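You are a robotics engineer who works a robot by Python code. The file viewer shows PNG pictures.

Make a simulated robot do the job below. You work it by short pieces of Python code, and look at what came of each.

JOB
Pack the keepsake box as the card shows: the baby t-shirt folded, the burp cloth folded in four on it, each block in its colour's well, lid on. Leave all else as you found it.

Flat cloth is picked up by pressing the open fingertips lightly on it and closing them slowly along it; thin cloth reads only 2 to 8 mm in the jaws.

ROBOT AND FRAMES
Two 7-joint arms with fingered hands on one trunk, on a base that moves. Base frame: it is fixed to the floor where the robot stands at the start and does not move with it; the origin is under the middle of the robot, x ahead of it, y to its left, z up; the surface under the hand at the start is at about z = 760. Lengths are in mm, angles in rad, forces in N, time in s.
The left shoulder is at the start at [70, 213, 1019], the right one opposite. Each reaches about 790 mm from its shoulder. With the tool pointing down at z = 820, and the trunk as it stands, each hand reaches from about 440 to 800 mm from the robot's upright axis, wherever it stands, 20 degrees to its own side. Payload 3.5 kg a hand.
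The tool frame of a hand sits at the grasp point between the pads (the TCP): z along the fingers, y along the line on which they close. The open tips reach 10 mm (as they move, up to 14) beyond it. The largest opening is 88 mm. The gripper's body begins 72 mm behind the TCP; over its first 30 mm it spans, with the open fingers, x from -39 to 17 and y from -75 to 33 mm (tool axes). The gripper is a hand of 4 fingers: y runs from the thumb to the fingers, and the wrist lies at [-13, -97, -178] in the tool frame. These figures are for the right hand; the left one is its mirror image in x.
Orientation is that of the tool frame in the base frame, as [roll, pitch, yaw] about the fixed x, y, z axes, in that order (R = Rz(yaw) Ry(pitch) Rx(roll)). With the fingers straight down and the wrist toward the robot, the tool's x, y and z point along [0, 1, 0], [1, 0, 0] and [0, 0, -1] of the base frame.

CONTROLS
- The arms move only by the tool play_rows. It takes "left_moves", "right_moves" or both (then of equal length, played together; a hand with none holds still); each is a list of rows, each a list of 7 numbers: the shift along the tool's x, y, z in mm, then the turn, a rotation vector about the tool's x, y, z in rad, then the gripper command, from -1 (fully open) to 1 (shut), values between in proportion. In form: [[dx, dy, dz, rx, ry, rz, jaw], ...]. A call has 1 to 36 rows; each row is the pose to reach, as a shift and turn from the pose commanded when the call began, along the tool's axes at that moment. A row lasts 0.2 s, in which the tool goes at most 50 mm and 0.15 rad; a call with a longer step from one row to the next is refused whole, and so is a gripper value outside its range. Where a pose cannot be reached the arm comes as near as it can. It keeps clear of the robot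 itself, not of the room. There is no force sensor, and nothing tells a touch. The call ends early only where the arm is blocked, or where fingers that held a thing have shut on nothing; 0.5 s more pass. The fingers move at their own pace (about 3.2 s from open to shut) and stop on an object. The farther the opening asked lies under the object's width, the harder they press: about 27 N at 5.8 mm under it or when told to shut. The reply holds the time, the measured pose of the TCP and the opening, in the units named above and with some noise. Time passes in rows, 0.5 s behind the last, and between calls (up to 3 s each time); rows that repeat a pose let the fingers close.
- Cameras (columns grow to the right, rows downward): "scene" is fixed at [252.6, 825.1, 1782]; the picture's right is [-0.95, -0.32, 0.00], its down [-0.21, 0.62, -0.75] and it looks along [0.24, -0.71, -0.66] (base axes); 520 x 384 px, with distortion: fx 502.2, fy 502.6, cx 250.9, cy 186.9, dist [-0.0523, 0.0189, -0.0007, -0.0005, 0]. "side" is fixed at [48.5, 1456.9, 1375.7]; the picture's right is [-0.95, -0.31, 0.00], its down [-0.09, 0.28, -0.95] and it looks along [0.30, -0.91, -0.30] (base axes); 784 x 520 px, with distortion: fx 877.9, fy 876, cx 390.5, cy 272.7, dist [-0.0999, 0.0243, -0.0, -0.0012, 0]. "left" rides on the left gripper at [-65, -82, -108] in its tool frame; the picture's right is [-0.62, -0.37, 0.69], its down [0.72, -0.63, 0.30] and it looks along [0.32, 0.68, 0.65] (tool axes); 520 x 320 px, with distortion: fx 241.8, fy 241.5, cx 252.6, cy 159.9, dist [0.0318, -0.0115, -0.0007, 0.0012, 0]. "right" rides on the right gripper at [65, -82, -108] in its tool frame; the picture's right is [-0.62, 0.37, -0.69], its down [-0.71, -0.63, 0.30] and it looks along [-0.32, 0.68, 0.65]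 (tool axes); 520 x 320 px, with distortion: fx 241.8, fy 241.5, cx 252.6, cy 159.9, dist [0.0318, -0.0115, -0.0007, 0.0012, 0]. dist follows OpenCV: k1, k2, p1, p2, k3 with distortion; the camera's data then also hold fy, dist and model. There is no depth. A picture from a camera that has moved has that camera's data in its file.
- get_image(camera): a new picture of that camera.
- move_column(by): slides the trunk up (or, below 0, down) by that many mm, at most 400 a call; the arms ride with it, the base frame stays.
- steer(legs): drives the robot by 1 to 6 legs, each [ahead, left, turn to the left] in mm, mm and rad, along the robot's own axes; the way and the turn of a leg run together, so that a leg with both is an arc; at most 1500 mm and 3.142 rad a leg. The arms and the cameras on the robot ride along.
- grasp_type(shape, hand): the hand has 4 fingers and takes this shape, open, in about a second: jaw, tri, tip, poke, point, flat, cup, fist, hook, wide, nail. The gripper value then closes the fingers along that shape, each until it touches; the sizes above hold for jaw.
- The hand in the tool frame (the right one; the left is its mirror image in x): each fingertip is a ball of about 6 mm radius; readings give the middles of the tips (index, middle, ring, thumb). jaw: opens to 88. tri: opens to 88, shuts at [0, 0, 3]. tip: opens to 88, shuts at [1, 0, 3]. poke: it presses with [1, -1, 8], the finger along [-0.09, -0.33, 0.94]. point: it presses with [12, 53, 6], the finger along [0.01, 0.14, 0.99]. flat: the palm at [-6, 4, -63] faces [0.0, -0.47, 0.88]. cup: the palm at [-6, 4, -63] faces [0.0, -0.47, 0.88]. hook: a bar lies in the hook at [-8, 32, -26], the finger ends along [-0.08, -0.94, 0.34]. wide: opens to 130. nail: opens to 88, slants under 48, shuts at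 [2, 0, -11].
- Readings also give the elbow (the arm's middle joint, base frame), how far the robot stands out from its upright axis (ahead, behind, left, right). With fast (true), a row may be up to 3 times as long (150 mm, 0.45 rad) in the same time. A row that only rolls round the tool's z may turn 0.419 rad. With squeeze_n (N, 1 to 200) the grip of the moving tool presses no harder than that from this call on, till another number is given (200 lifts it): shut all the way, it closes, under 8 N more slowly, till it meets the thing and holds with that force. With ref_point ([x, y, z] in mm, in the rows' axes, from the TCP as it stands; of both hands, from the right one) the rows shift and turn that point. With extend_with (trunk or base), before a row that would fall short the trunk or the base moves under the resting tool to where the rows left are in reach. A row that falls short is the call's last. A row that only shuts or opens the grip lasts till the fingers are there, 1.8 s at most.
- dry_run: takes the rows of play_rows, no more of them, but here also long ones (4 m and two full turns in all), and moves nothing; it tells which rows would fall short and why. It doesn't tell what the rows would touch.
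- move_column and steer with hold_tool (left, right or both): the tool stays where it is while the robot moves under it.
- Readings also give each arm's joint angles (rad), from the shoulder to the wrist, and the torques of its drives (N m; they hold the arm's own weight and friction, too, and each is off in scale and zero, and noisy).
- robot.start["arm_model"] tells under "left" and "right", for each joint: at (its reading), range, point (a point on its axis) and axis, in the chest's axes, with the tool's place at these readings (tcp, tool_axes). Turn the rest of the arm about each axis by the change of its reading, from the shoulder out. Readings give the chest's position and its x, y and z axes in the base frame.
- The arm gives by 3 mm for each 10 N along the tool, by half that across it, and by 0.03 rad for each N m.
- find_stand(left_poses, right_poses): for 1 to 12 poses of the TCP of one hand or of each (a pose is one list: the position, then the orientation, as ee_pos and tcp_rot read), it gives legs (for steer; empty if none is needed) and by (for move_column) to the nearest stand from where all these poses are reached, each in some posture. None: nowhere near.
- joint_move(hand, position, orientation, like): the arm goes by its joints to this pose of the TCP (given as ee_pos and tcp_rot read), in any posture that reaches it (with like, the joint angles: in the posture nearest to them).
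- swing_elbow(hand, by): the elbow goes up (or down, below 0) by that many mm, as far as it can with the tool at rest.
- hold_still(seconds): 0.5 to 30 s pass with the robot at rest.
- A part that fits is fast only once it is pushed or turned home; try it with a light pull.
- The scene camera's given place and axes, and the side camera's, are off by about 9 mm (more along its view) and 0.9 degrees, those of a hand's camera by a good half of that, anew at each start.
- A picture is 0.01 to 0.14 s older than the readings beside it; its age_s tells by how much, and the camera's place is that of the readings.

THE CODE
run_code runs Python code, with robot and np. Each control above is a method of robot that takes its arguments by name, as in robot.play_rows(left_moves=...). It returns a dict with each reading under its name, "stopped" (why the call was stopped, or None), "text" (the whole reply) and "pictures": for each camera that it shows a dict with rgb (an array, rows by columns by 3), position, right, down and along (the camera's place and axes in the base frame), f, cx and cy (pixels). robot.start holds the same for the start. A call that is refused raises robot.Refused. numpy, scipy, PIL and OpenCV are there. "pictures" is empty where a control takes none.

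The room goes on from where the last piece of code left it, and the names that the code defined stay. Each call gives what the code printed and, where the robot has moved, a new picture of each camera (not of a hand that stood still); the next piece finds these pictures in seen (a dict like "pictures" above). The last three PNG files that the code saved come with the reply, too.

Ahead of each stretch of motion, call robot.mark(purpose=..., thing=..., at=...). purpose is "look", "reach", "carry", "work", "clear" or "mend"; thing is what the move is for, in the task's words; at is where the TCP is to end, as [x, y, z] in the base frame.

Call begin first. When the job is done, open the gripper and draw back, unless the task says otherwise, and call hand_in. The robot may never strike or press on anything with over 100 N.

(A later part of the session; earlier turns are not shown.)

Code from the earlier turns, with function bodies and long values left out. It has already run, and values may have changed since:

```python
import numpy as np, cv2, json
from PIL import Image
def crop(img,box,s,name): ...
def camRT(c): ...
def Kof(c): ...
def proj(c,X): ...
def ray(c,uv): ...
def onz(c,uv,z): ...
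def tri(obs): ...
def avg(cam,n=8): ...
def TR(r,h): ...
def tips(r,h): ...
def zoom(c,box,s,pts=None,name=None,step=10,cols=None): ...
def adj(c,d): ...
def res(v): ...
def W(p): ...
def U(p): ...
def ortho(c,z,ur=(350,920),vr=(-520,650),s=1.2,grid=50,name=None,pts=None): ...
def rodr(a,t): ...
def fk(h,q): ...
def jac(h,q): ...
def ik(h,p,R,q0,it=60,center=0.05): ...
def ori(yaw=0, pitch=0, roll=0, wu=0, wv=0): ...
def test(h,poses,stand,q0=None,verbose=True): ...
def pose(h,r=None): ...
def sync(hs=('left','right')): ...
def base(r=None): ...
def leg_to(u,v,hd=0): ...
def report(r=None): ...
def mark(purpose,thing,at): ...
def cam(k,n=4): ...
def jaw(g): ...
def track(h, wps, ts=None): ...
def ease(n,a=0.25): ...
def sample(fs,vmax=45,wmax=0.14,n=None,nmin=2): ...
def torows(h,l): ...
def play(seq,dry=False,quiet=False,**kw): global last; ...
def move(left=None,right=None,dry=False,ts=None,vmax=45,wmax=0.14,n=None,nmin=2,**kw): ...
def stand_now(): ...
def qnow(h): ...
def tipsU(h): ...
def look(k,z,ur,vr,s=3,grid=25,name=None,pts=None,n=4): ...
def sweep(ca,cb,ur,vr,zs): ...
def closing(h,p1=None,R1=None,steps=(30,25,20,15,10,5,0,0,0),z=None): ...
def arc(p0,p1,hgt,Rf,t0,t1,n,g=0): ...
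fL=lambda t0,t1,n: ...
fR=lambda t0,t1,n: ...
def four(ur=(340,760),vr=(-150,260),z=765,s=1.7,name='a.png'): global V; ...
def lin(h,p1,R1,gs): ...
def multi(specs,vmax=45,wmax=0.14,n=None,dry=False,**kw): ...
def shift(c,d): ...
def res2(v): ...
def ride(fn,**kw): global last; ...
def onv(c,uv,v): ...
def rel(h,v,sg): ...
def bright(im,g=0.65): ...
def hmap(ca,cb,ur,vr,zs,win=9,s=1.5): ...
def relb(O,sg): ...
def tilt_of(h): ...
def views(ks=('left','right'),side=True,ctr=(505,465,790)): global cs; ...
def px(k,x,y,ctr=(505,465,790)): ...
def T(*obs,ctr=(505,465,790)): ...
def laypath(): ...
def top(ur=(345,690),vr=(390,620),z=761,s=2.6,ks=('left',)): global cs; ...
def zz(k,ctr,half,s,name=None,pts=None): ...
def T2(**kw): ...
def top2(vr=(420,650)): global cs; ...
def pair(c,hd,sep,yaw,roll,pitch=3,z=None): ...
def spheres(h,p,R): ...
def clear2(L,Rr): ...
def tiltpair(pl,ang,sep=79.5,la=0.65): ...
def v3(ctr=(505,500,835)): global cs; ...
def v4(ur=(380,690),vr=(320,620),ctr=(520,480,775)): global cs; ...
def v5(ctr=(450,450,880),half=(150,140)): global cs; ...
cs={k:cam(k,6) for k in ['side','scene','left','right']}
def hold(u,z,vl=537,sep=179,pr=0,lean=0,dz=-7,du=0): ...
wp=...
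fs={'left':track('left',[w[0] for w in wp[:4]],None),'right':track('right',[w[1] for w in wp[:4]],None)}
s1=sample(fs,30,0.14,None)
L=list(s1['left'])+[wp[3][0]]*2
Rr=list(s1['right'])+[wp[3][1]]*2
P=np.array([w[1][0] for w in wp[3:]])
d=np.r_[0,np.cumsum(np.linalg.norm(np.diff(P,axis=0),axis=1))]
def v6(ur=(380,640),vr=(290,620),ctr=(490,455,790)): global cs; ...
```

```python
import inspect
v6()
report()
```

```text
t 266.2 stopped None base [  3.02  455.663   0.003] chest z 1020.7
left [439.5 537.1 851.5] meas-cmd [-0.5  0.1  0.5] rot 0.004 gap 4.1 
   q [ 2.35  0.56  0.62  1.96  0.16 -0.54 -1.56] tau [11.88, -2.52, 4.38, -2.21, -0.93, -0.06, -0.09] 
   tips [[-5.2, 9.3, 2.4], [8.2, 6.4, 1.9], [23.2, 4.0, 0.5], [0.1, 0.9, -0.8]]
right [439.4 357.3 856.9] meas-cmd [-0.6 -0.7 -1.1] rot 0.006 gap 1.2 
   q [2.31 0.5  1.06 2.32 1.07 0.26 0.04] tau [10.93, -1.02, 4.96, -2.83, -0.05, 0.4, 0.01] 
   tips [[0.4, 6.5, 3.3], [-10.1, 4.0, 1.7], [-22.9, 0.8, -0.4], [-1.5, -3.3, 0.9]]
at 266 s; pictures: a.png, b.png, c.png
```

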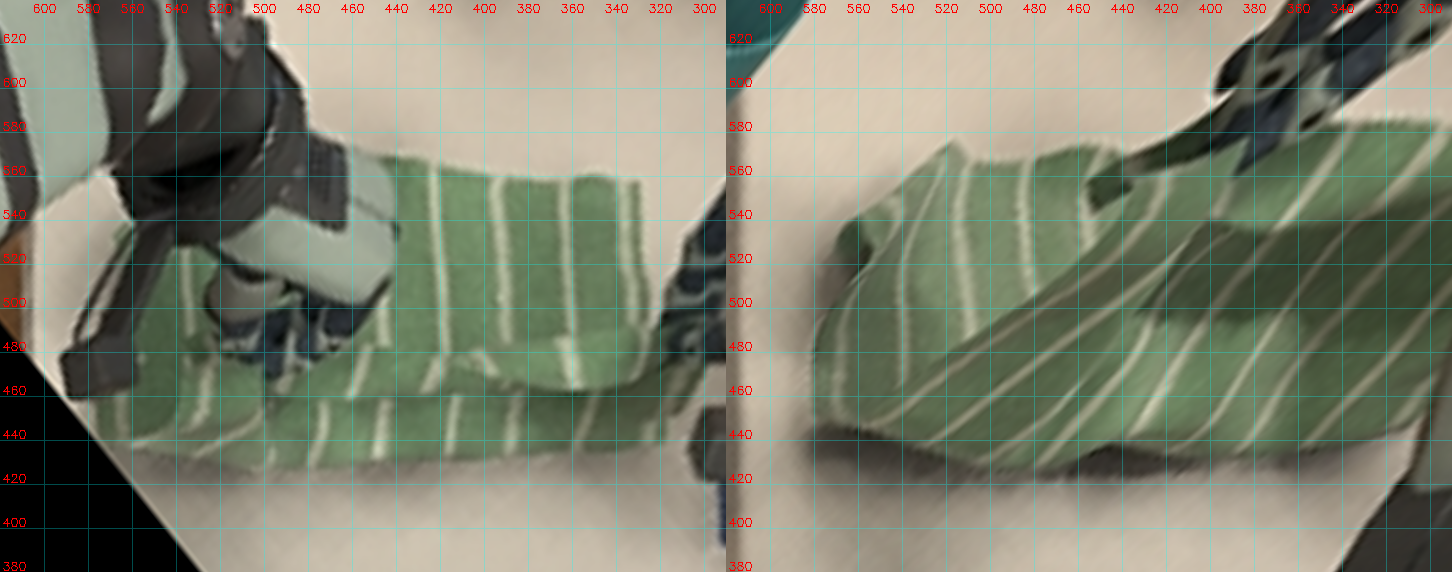

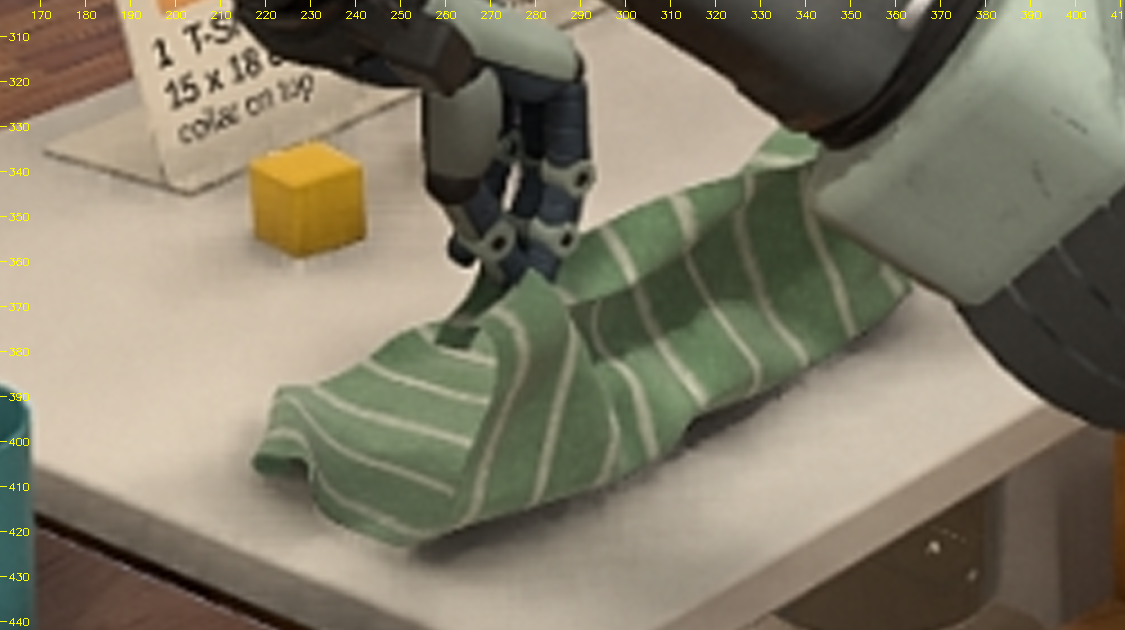

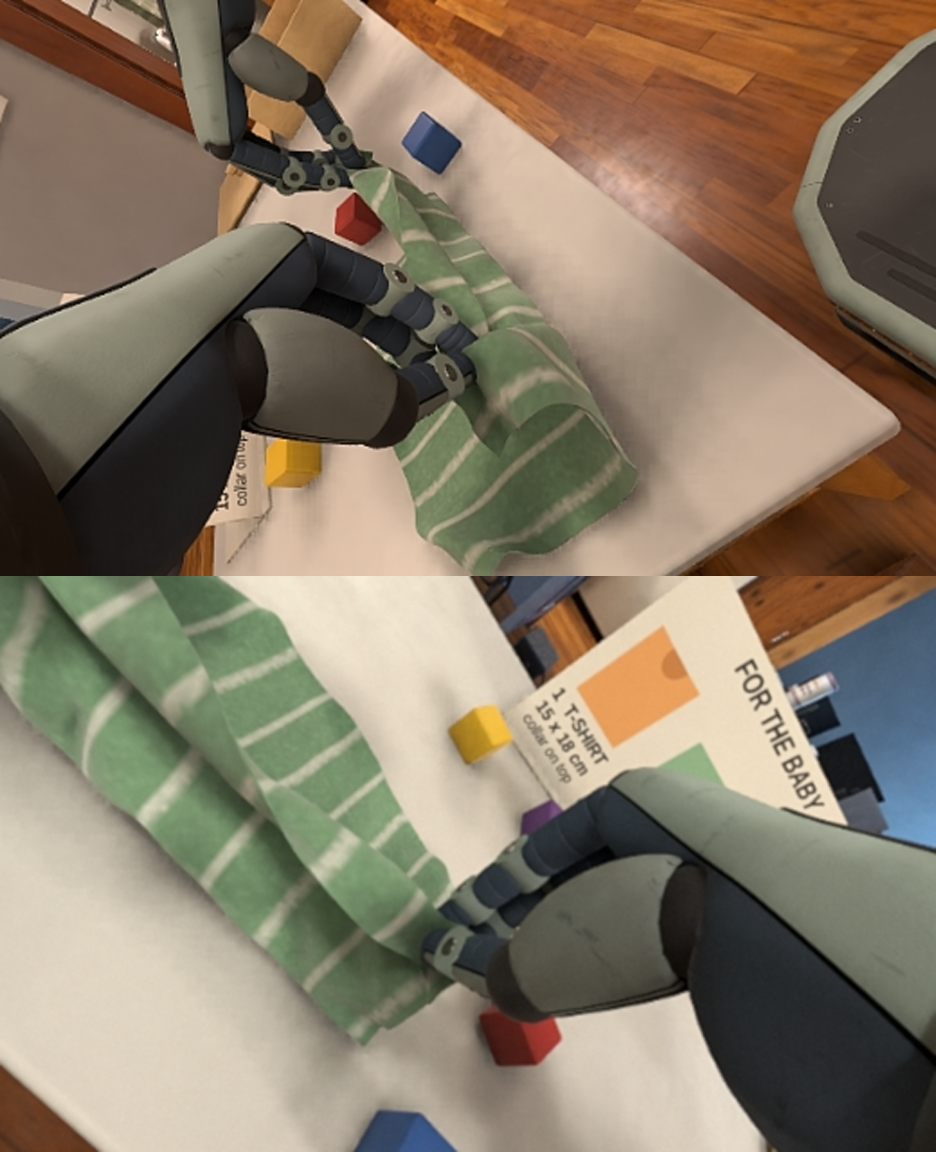

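```python
cs={k:cam(k,10) for k in ['side','scene','left','right']}
zz('side',(540,550,765),(45,32),12,'a.png')
zoom(cs['left'],(200,200,380,320),7,name='b.png',step=10)
zz('scene',(540,520,765),(55,45),9,'c.png')
```

```text
at 266 s; pictures: a.png, b.png, c.png
```

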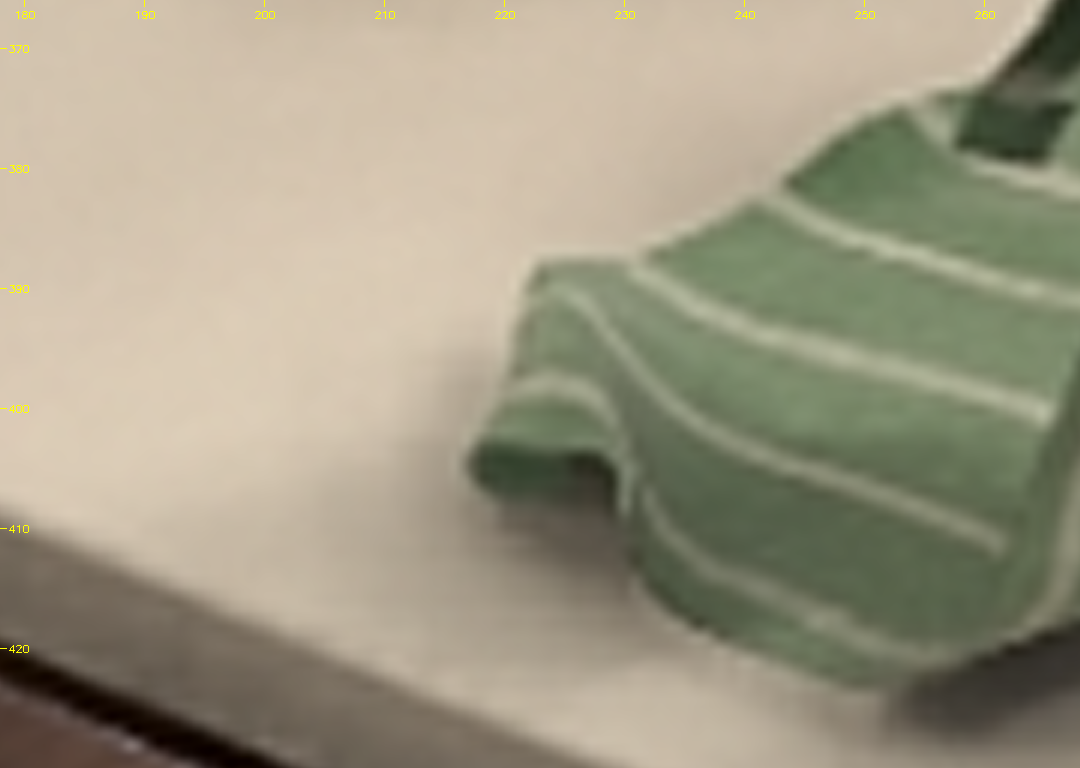

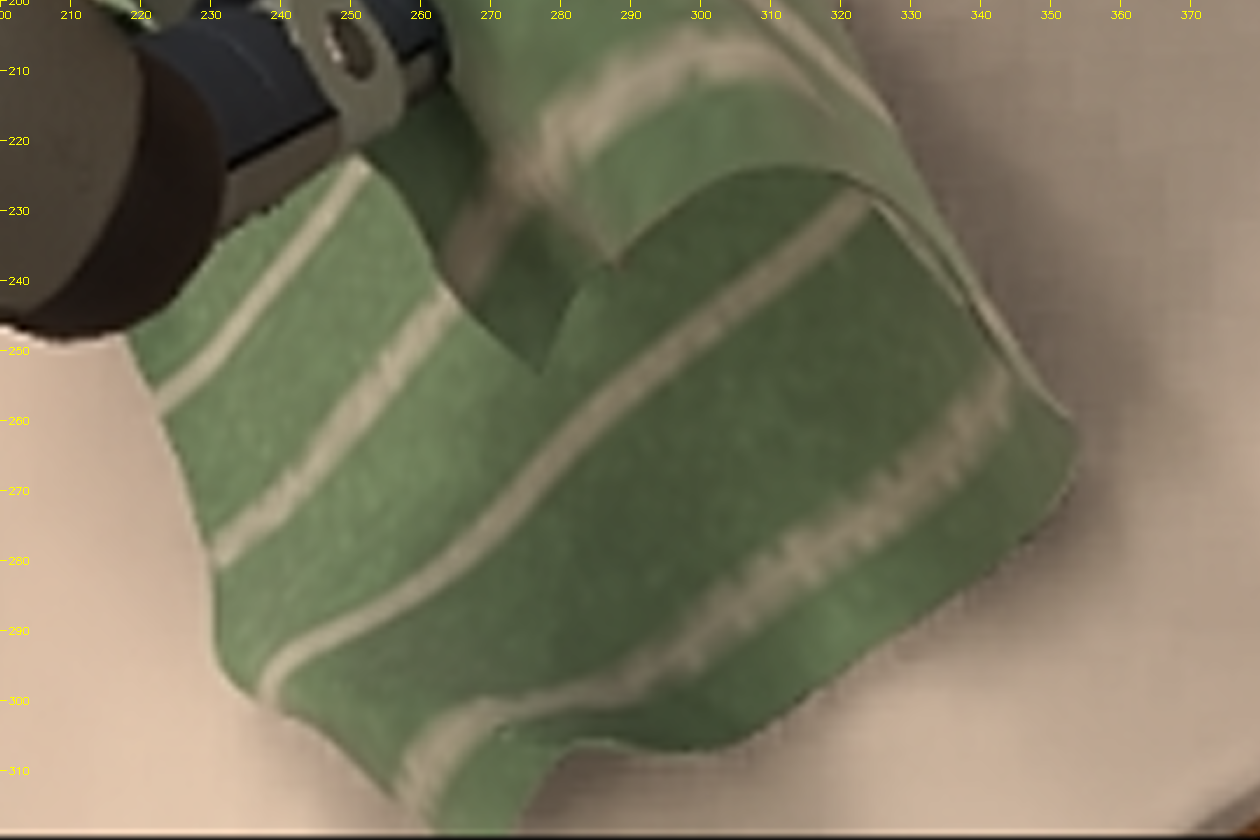

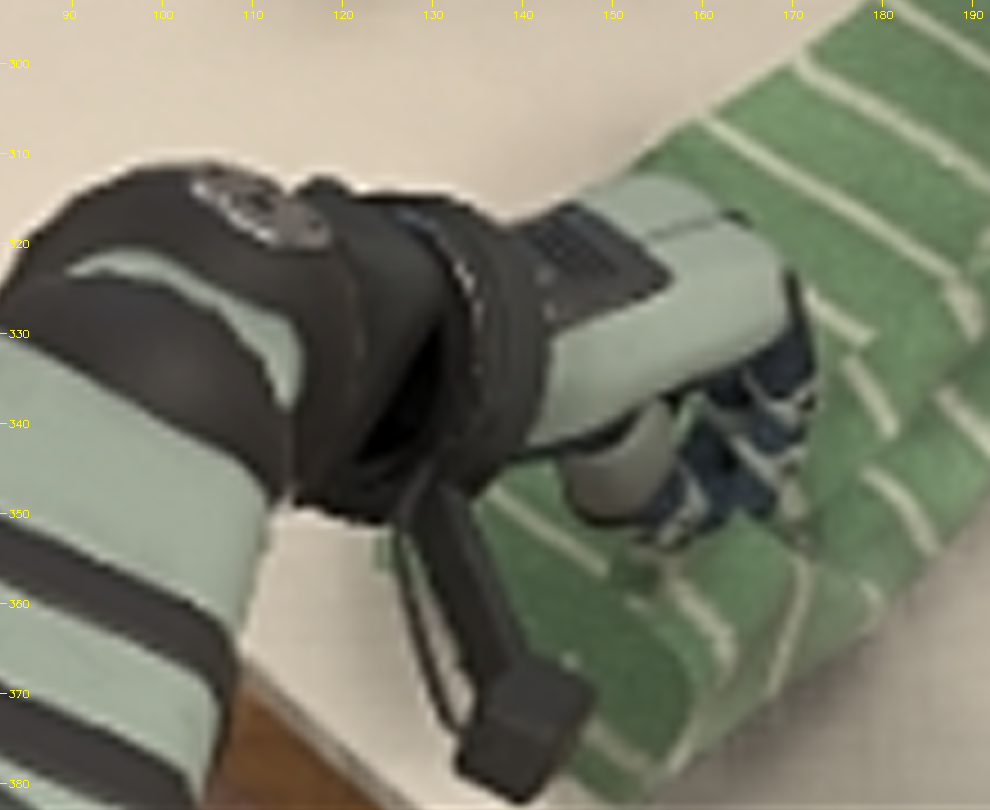

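```python
mark('work','burp cloth',(512,358,808))
ws=[hold(470,852,pr=-4),hold(497,833,pr=-8),hold(514,808,pr=-12)]
move(left=[w[0] for w in ws],right=[w[1] for w in ws],vmax=22)
v6()
```

```text
rows 6
t 268.0 stopped None base [  3.02  455.663   0.003] chest z 1020.9
left [513.7 537.6 800.7] meas-cmd [-0.3  0.6 -0.3] rot 0.002 gap 4.1 
   q [ 2.11  0.43  0.61  1.6   0.08 -0.65 -1.62] tau [15.08, -1.48, 4.95, -2.27, -0.97, 0.07, 0.01] 
   tips [[-5.2, 9.3, 2.4], [8.2, 6.4, 1.9], [23.2, 4.0, 0.5], [0.1, 0.9, -0.8]]
right [513.5 357.1 807.6] meas-cmd [-0.5 -0.9 -0.4] rot 0.007 gap 1.2 
   q [ 2.12  0.4   0.97  1.83  0.94  0.02 -0.31] tau [14.6, 0.02, 5.67, -2.5, -0.21, 0.41, 0.05] 
   tips [[0.5, 6.5, 4.4], [-10.1, 4.0, 1.7], [-22.9, 0.8, -0.4], [-1.5, -3.3, 0.9]]
at 268 s; pictures: scene, right, left, side, a.png, b.png, c.png
```

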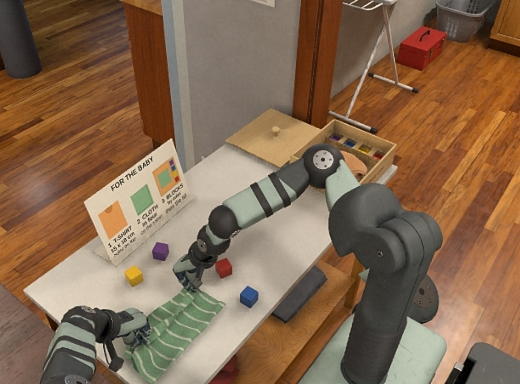

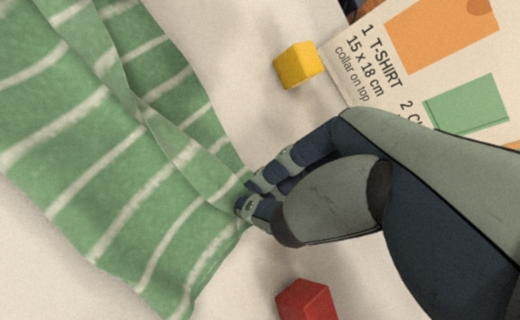

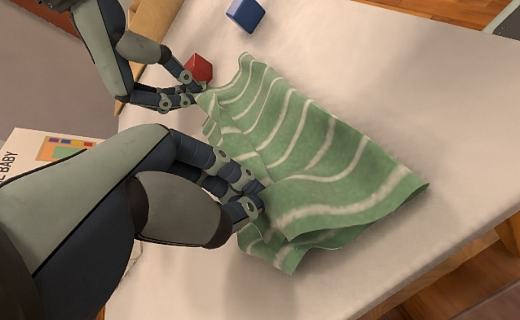

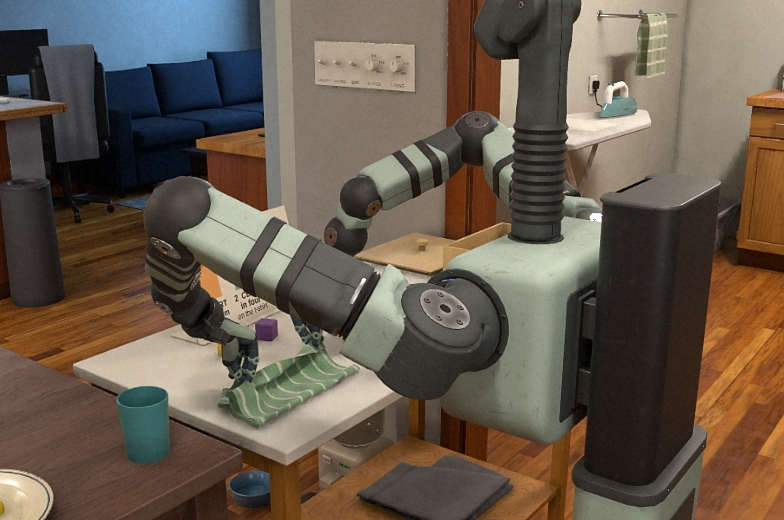

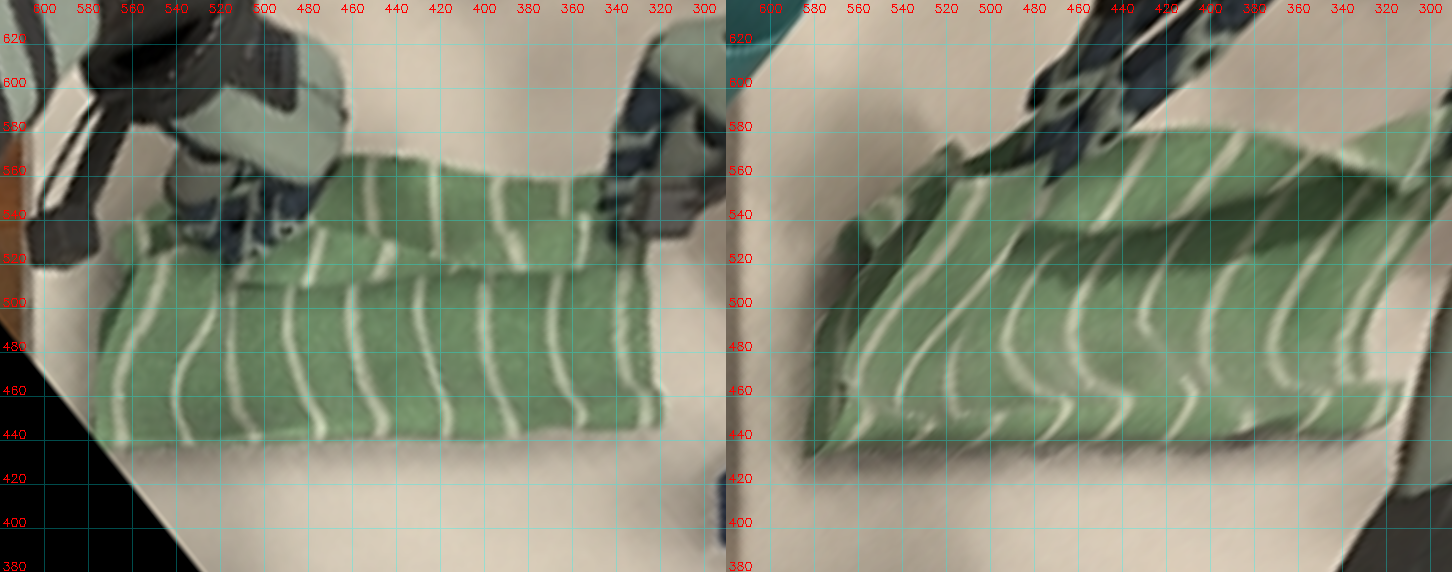

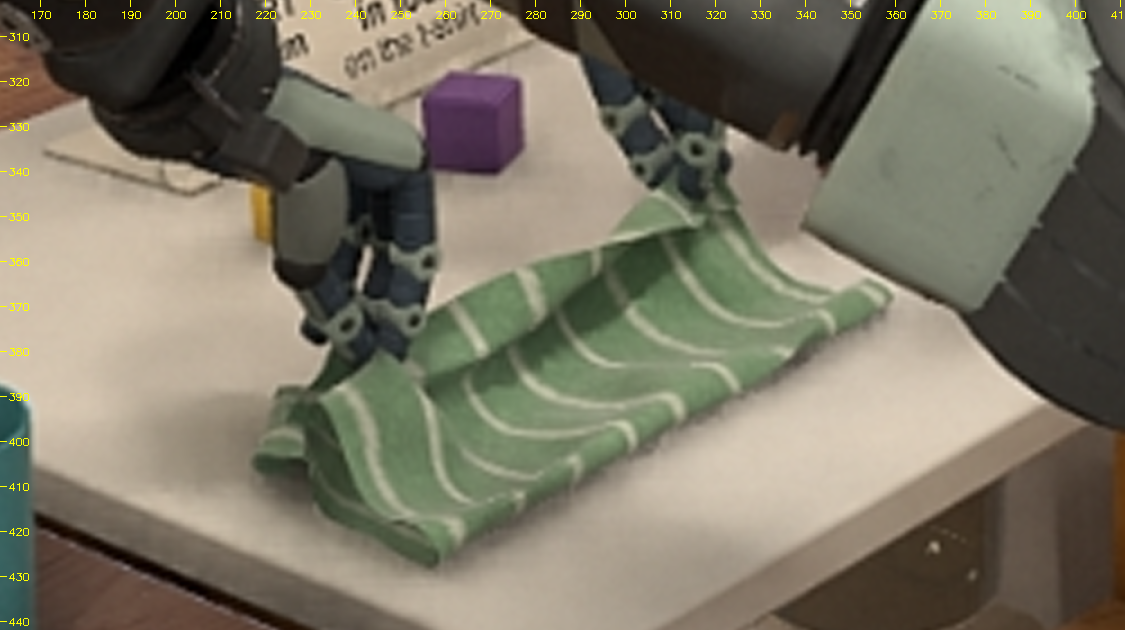

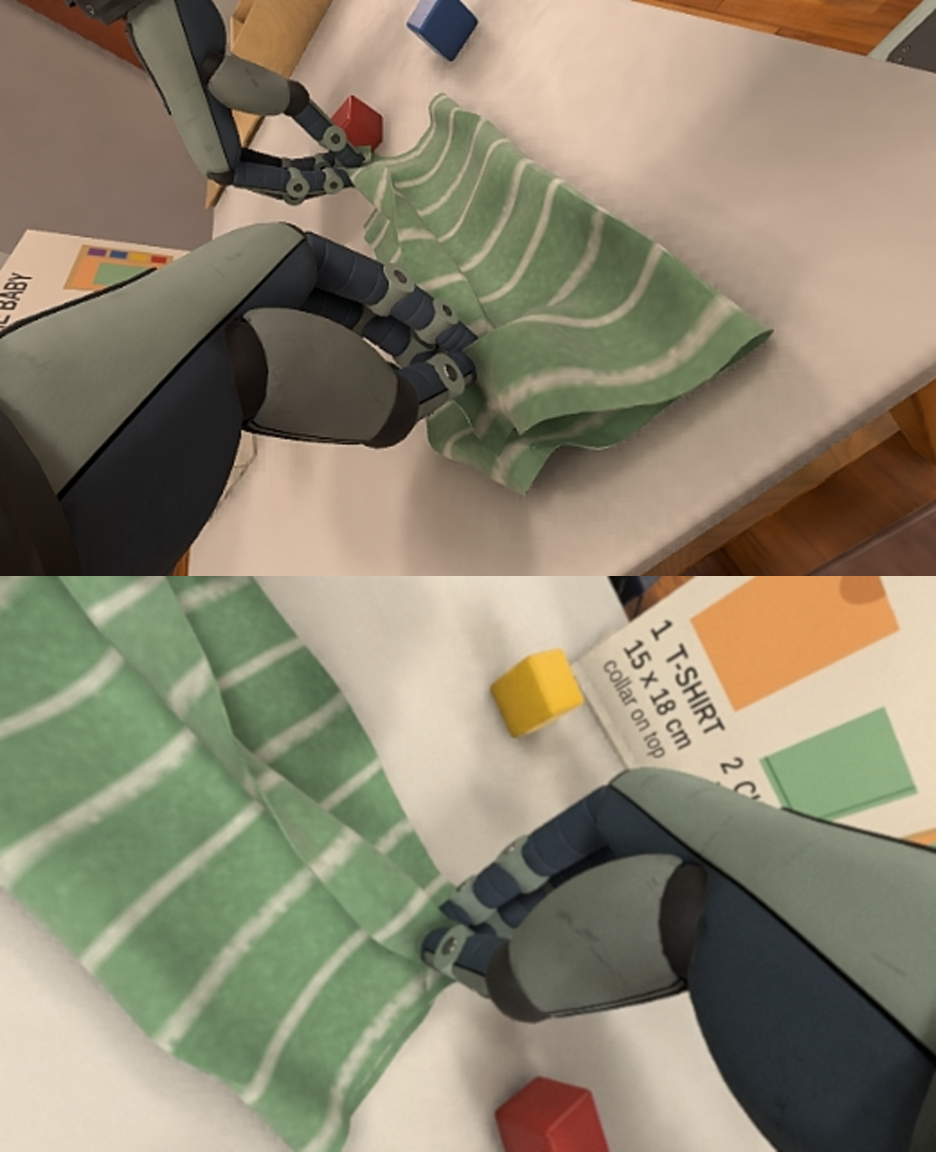

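```python
cs={k:cam(k,10) for k in ['side','scene','left','right']}
zz('side',(520,560,772),(45,32),12,'a.png')
zoom(cs['left'],(220,170,400,290),7,name='b.png',step=10)
zz('scene',(520,540,765),(45,38),11,'c.png')
```

```text
at 268 s; pictures: a.png, b.png, c.png
```

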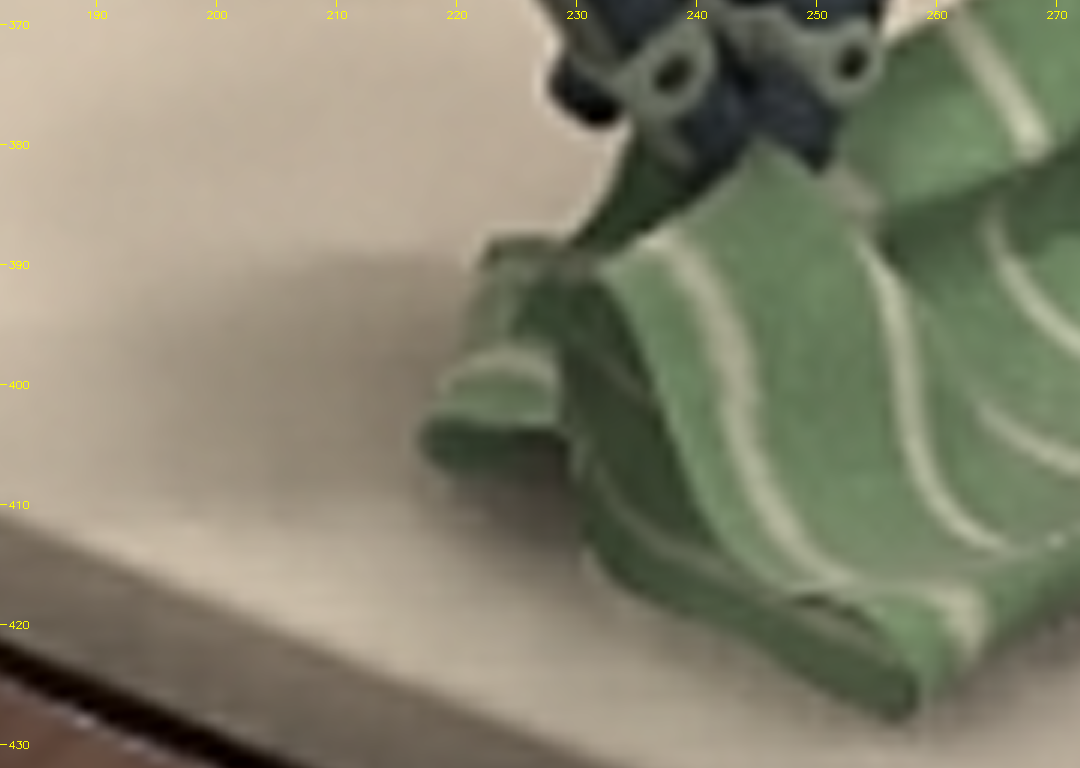

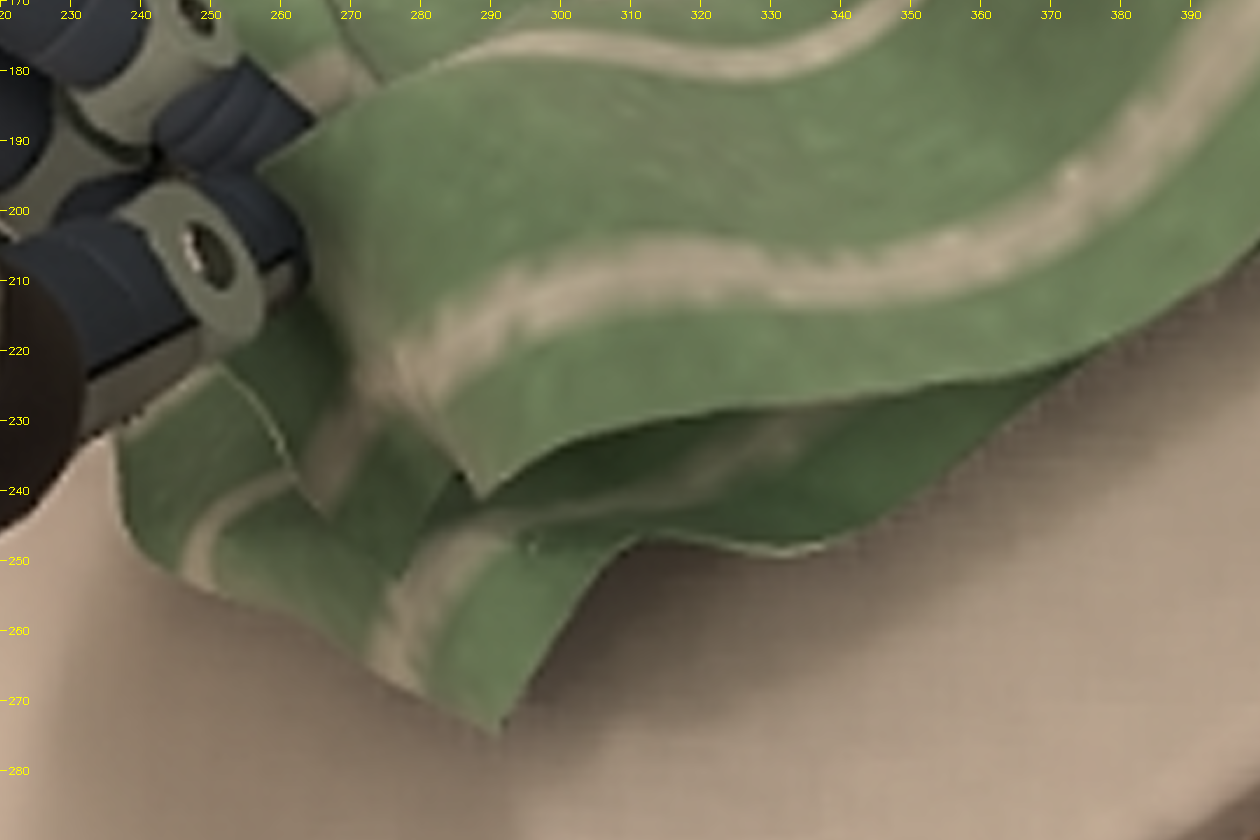

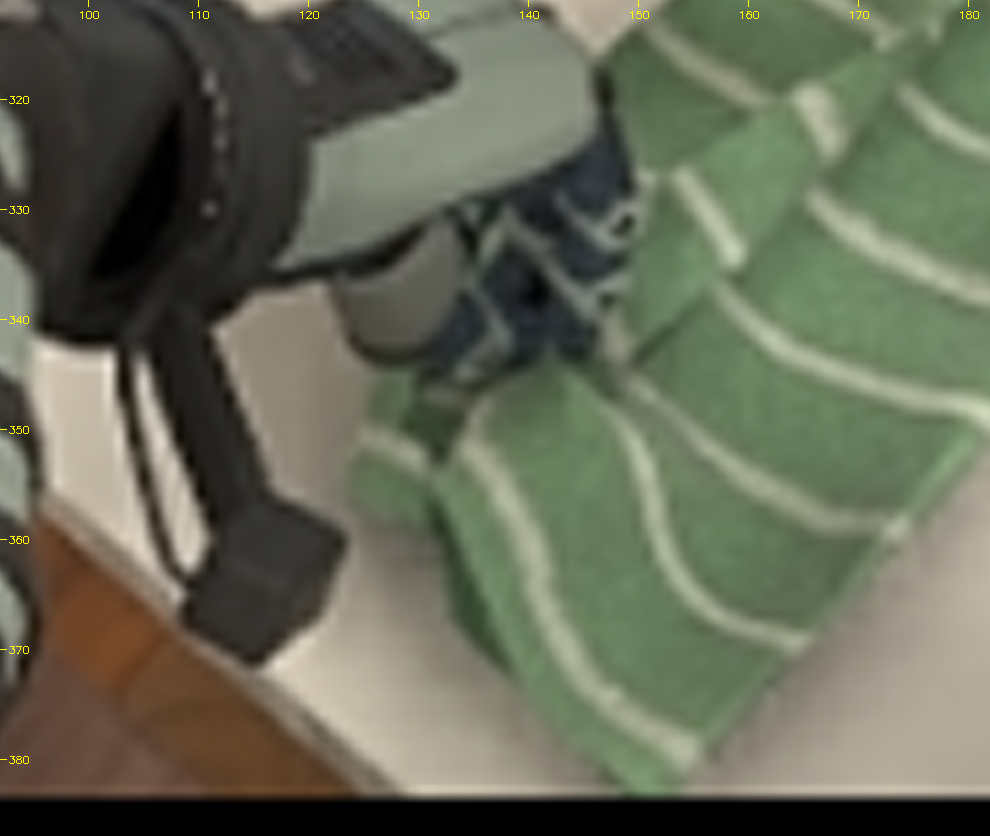

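```python
print('bend at left edge'); T2(left=(291,275),side=(216.8,404.5),scene=(123.7,355.5))
print('arch top'); T2(left=(312,246),side=(228,403.5))
print('arch foot'); T2(left=(343,246),side=(231,414.5))
print('top layer pt'); T2(left=(289,241),side=(232,390),scene=(131.5,354))
print('stripe8 end'); T2(left=(249,254),side=(222,391))
print('stripe9 end'); T2(left=(277,267),side=(219.5,400),scene=(125,350.5))
print('fold left'); T2(left=(429,184),side=(257.5,427.5))
for p in [(218,406.5),(222,407.3),(228,406)]: print(p,U(onz(cs['side'],p,759)).round(0))
```

```text
bend at left edge
[533.3 569.5 763.9] [0.7 0.6 1.3]
arch top
[505.4 570.2 774.6] [1.3 1.3]
arch foot
[493.5 576.8 762. ] [1. 1.]
top layer pt
[504.6 565.4 795.3] [2.4 1.9 0.6]
stripe8 end
[554.4 540.1 770.2] [0.9 0.9]
stripe9 end
[538.6 559.9 766.5] [1.3 0.3 0.9]
fold left
[435.9 578.4 758.9] [0.8 0.8]
(218, 406.5) [535. 567. 759.]
(222, 407.3) [528. 565. 759.]
(228, 406) [524. 556. 759.]
at 268 s; pictures: none, as the robot has not moved
```

```python
mark('work','burp cloth',(534,358,779))
move(left=[hold(527,797,du=2,dz=-4)[0],hold(534,779,du=2,dz=4)[0]],right=[hold(527,795,pr=-16)[1],hold(534,779,pr=-20)[1]],vmax=12)
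v6()
```

```text
rows 4
t 269.4 stopped None base [  3.114 455.695   0.003] chest z 1019.9
left [535.6 536.9 782.7] meas-cmd [-0.4 -0.1 -0.3] rot 0.002 gap 4.1 
   q [ 2.03  0.39  0.61  1.47  0.05 -0.69 -1.63] tau [15.78, -1.62, 4.78, -2.4, -0.92, 0.06, 0.02] 
   tips [[-5.2, 9.3, 2.4], [8.2, 6.4, 1.9], [23.2, 4.0, 0.5], [0.1, 0.9, -0.8]]
right [534.1 357.3 778.6] meas-cmd [ 0.1 -0.7 -0.4] rot 0.009 gap 1.2 
   q [ 2.01  0.31  0.95  1.58  0.95 -0.14 -0.44] tau [16.41, -0.69, 5.56, -2.37, -0.16, 0.11, -0.04] 
   tips [[0.5, 6.5, 4.4], [-10.1, 4.0, 1.7], [-22.9, 0.8, -0.4], [-1.5, -3.3, 0.9]]
at 270 s; pictures: scene, right, left, side, a.png, b.png, c.png
```

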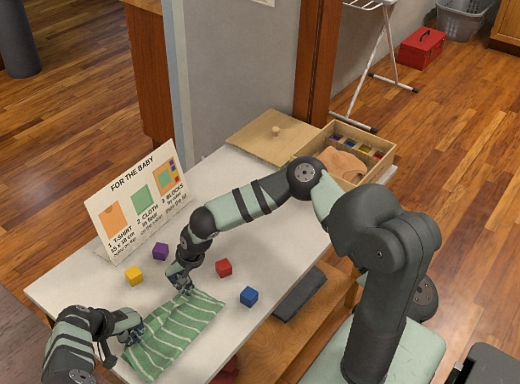

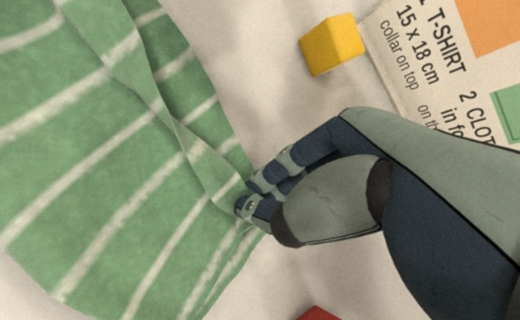

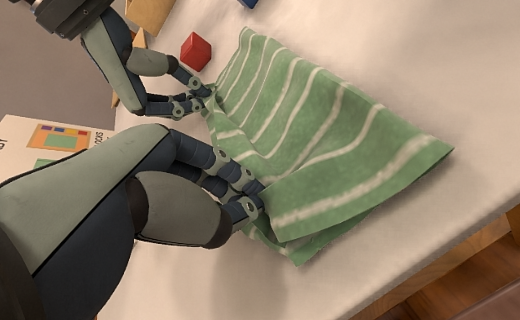

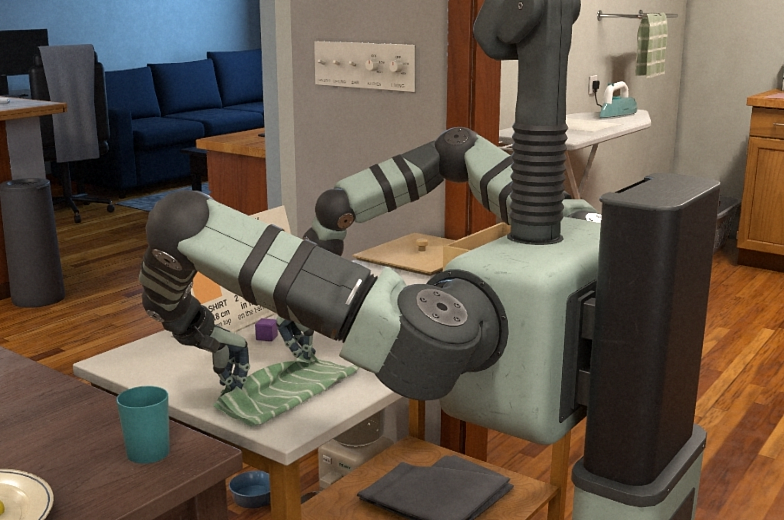

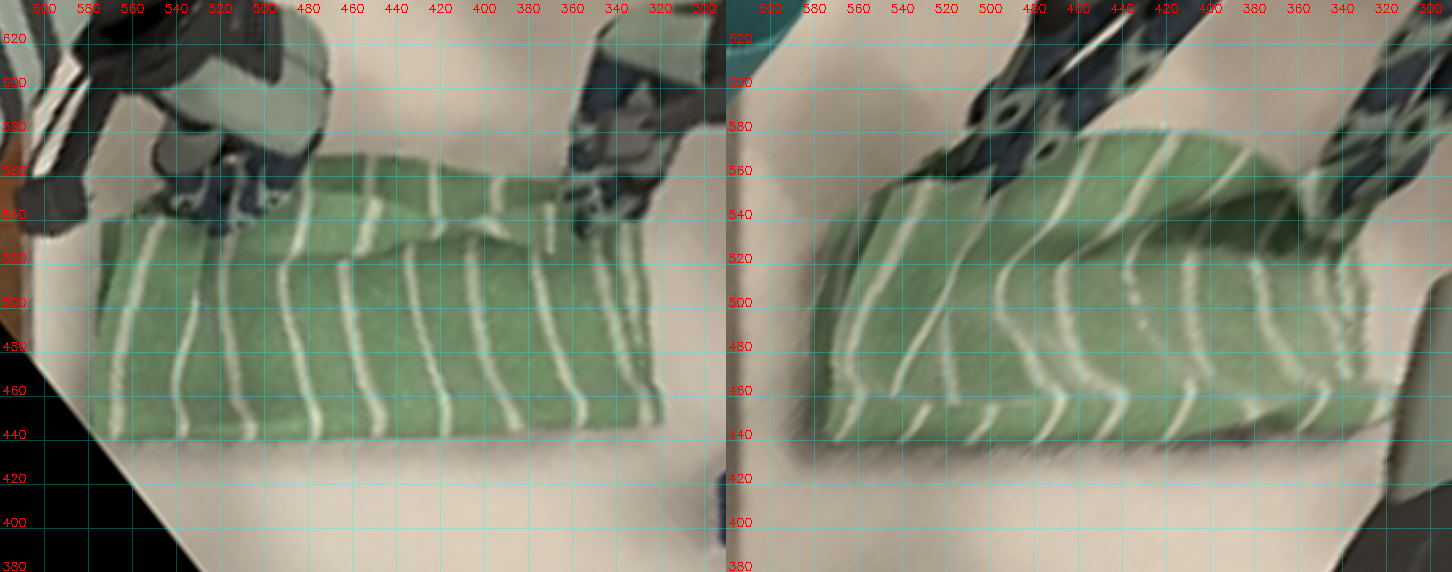

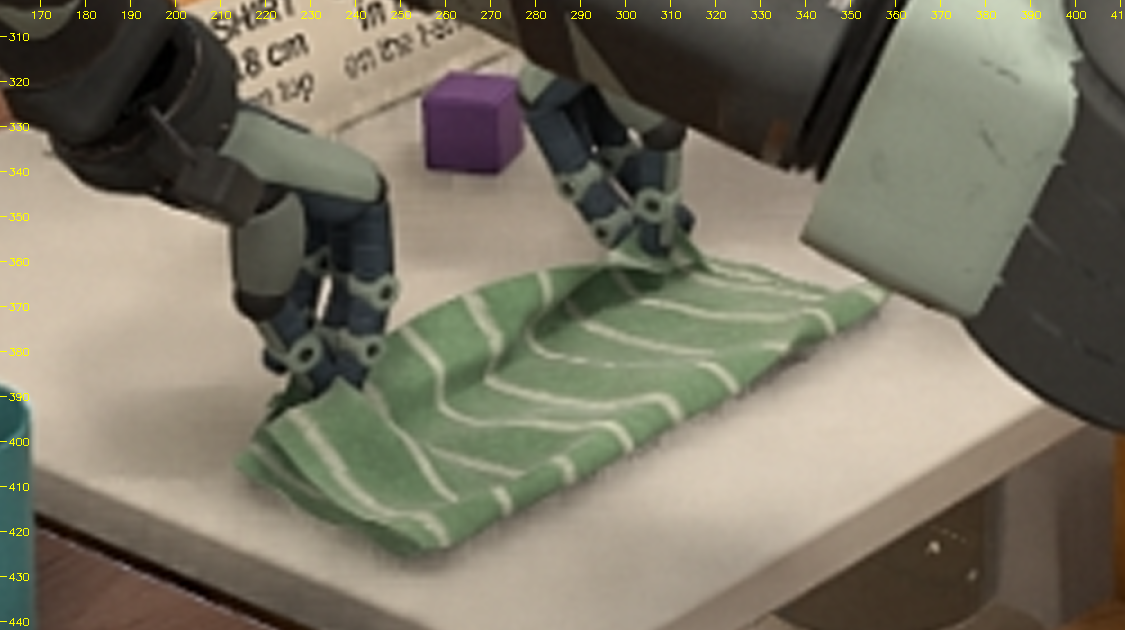

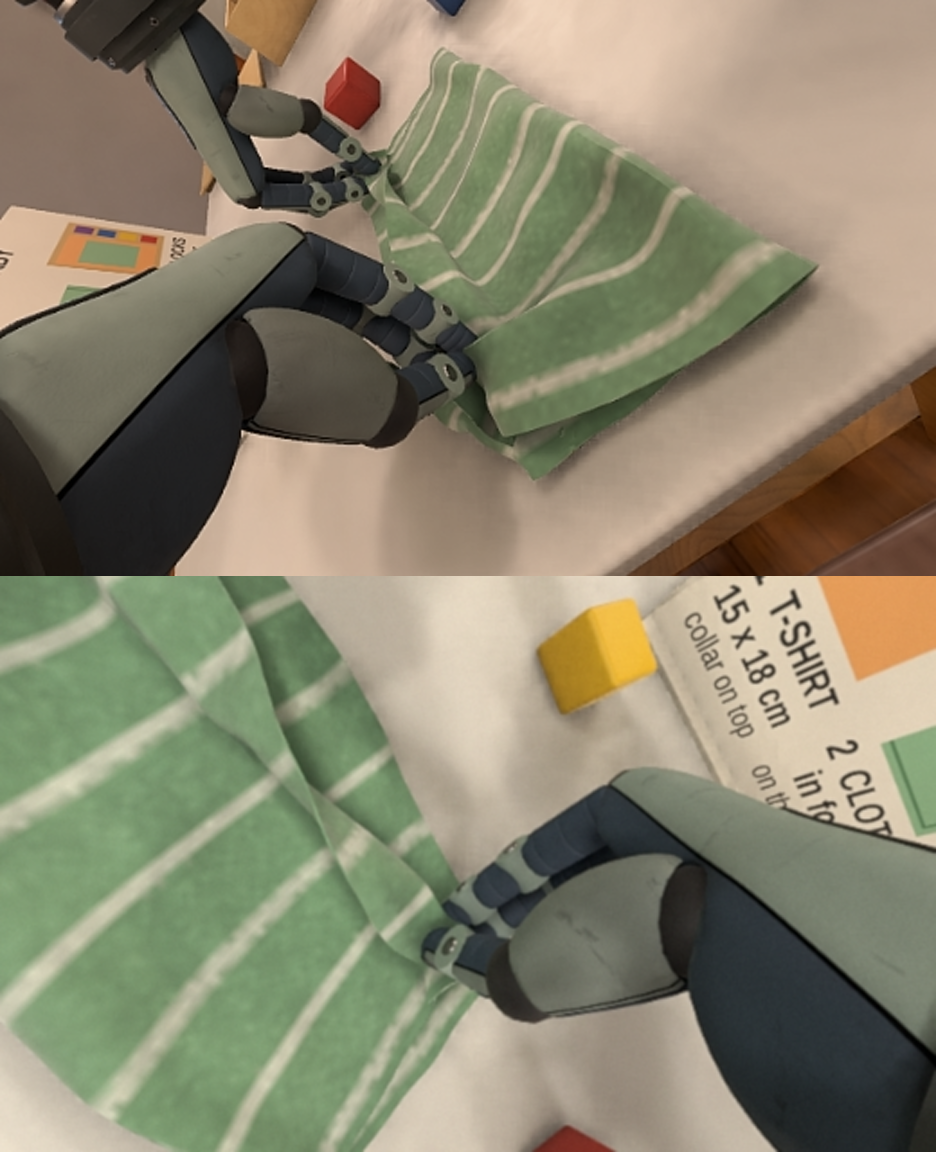

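```python
cs={k:cam(k,10) for k in ['side','scene','left','right']}
zz('side',(520,560,772),(45,32),12,'a.png')
zoom(cs['left'],(220,170,400,290),7,name='b.png',step=10)
zoom(cs['right'],(130,100,330,280),5,name='c.png',step=10)
```

```text
at 270 s; pictures: a.png, b.png, c.png
```

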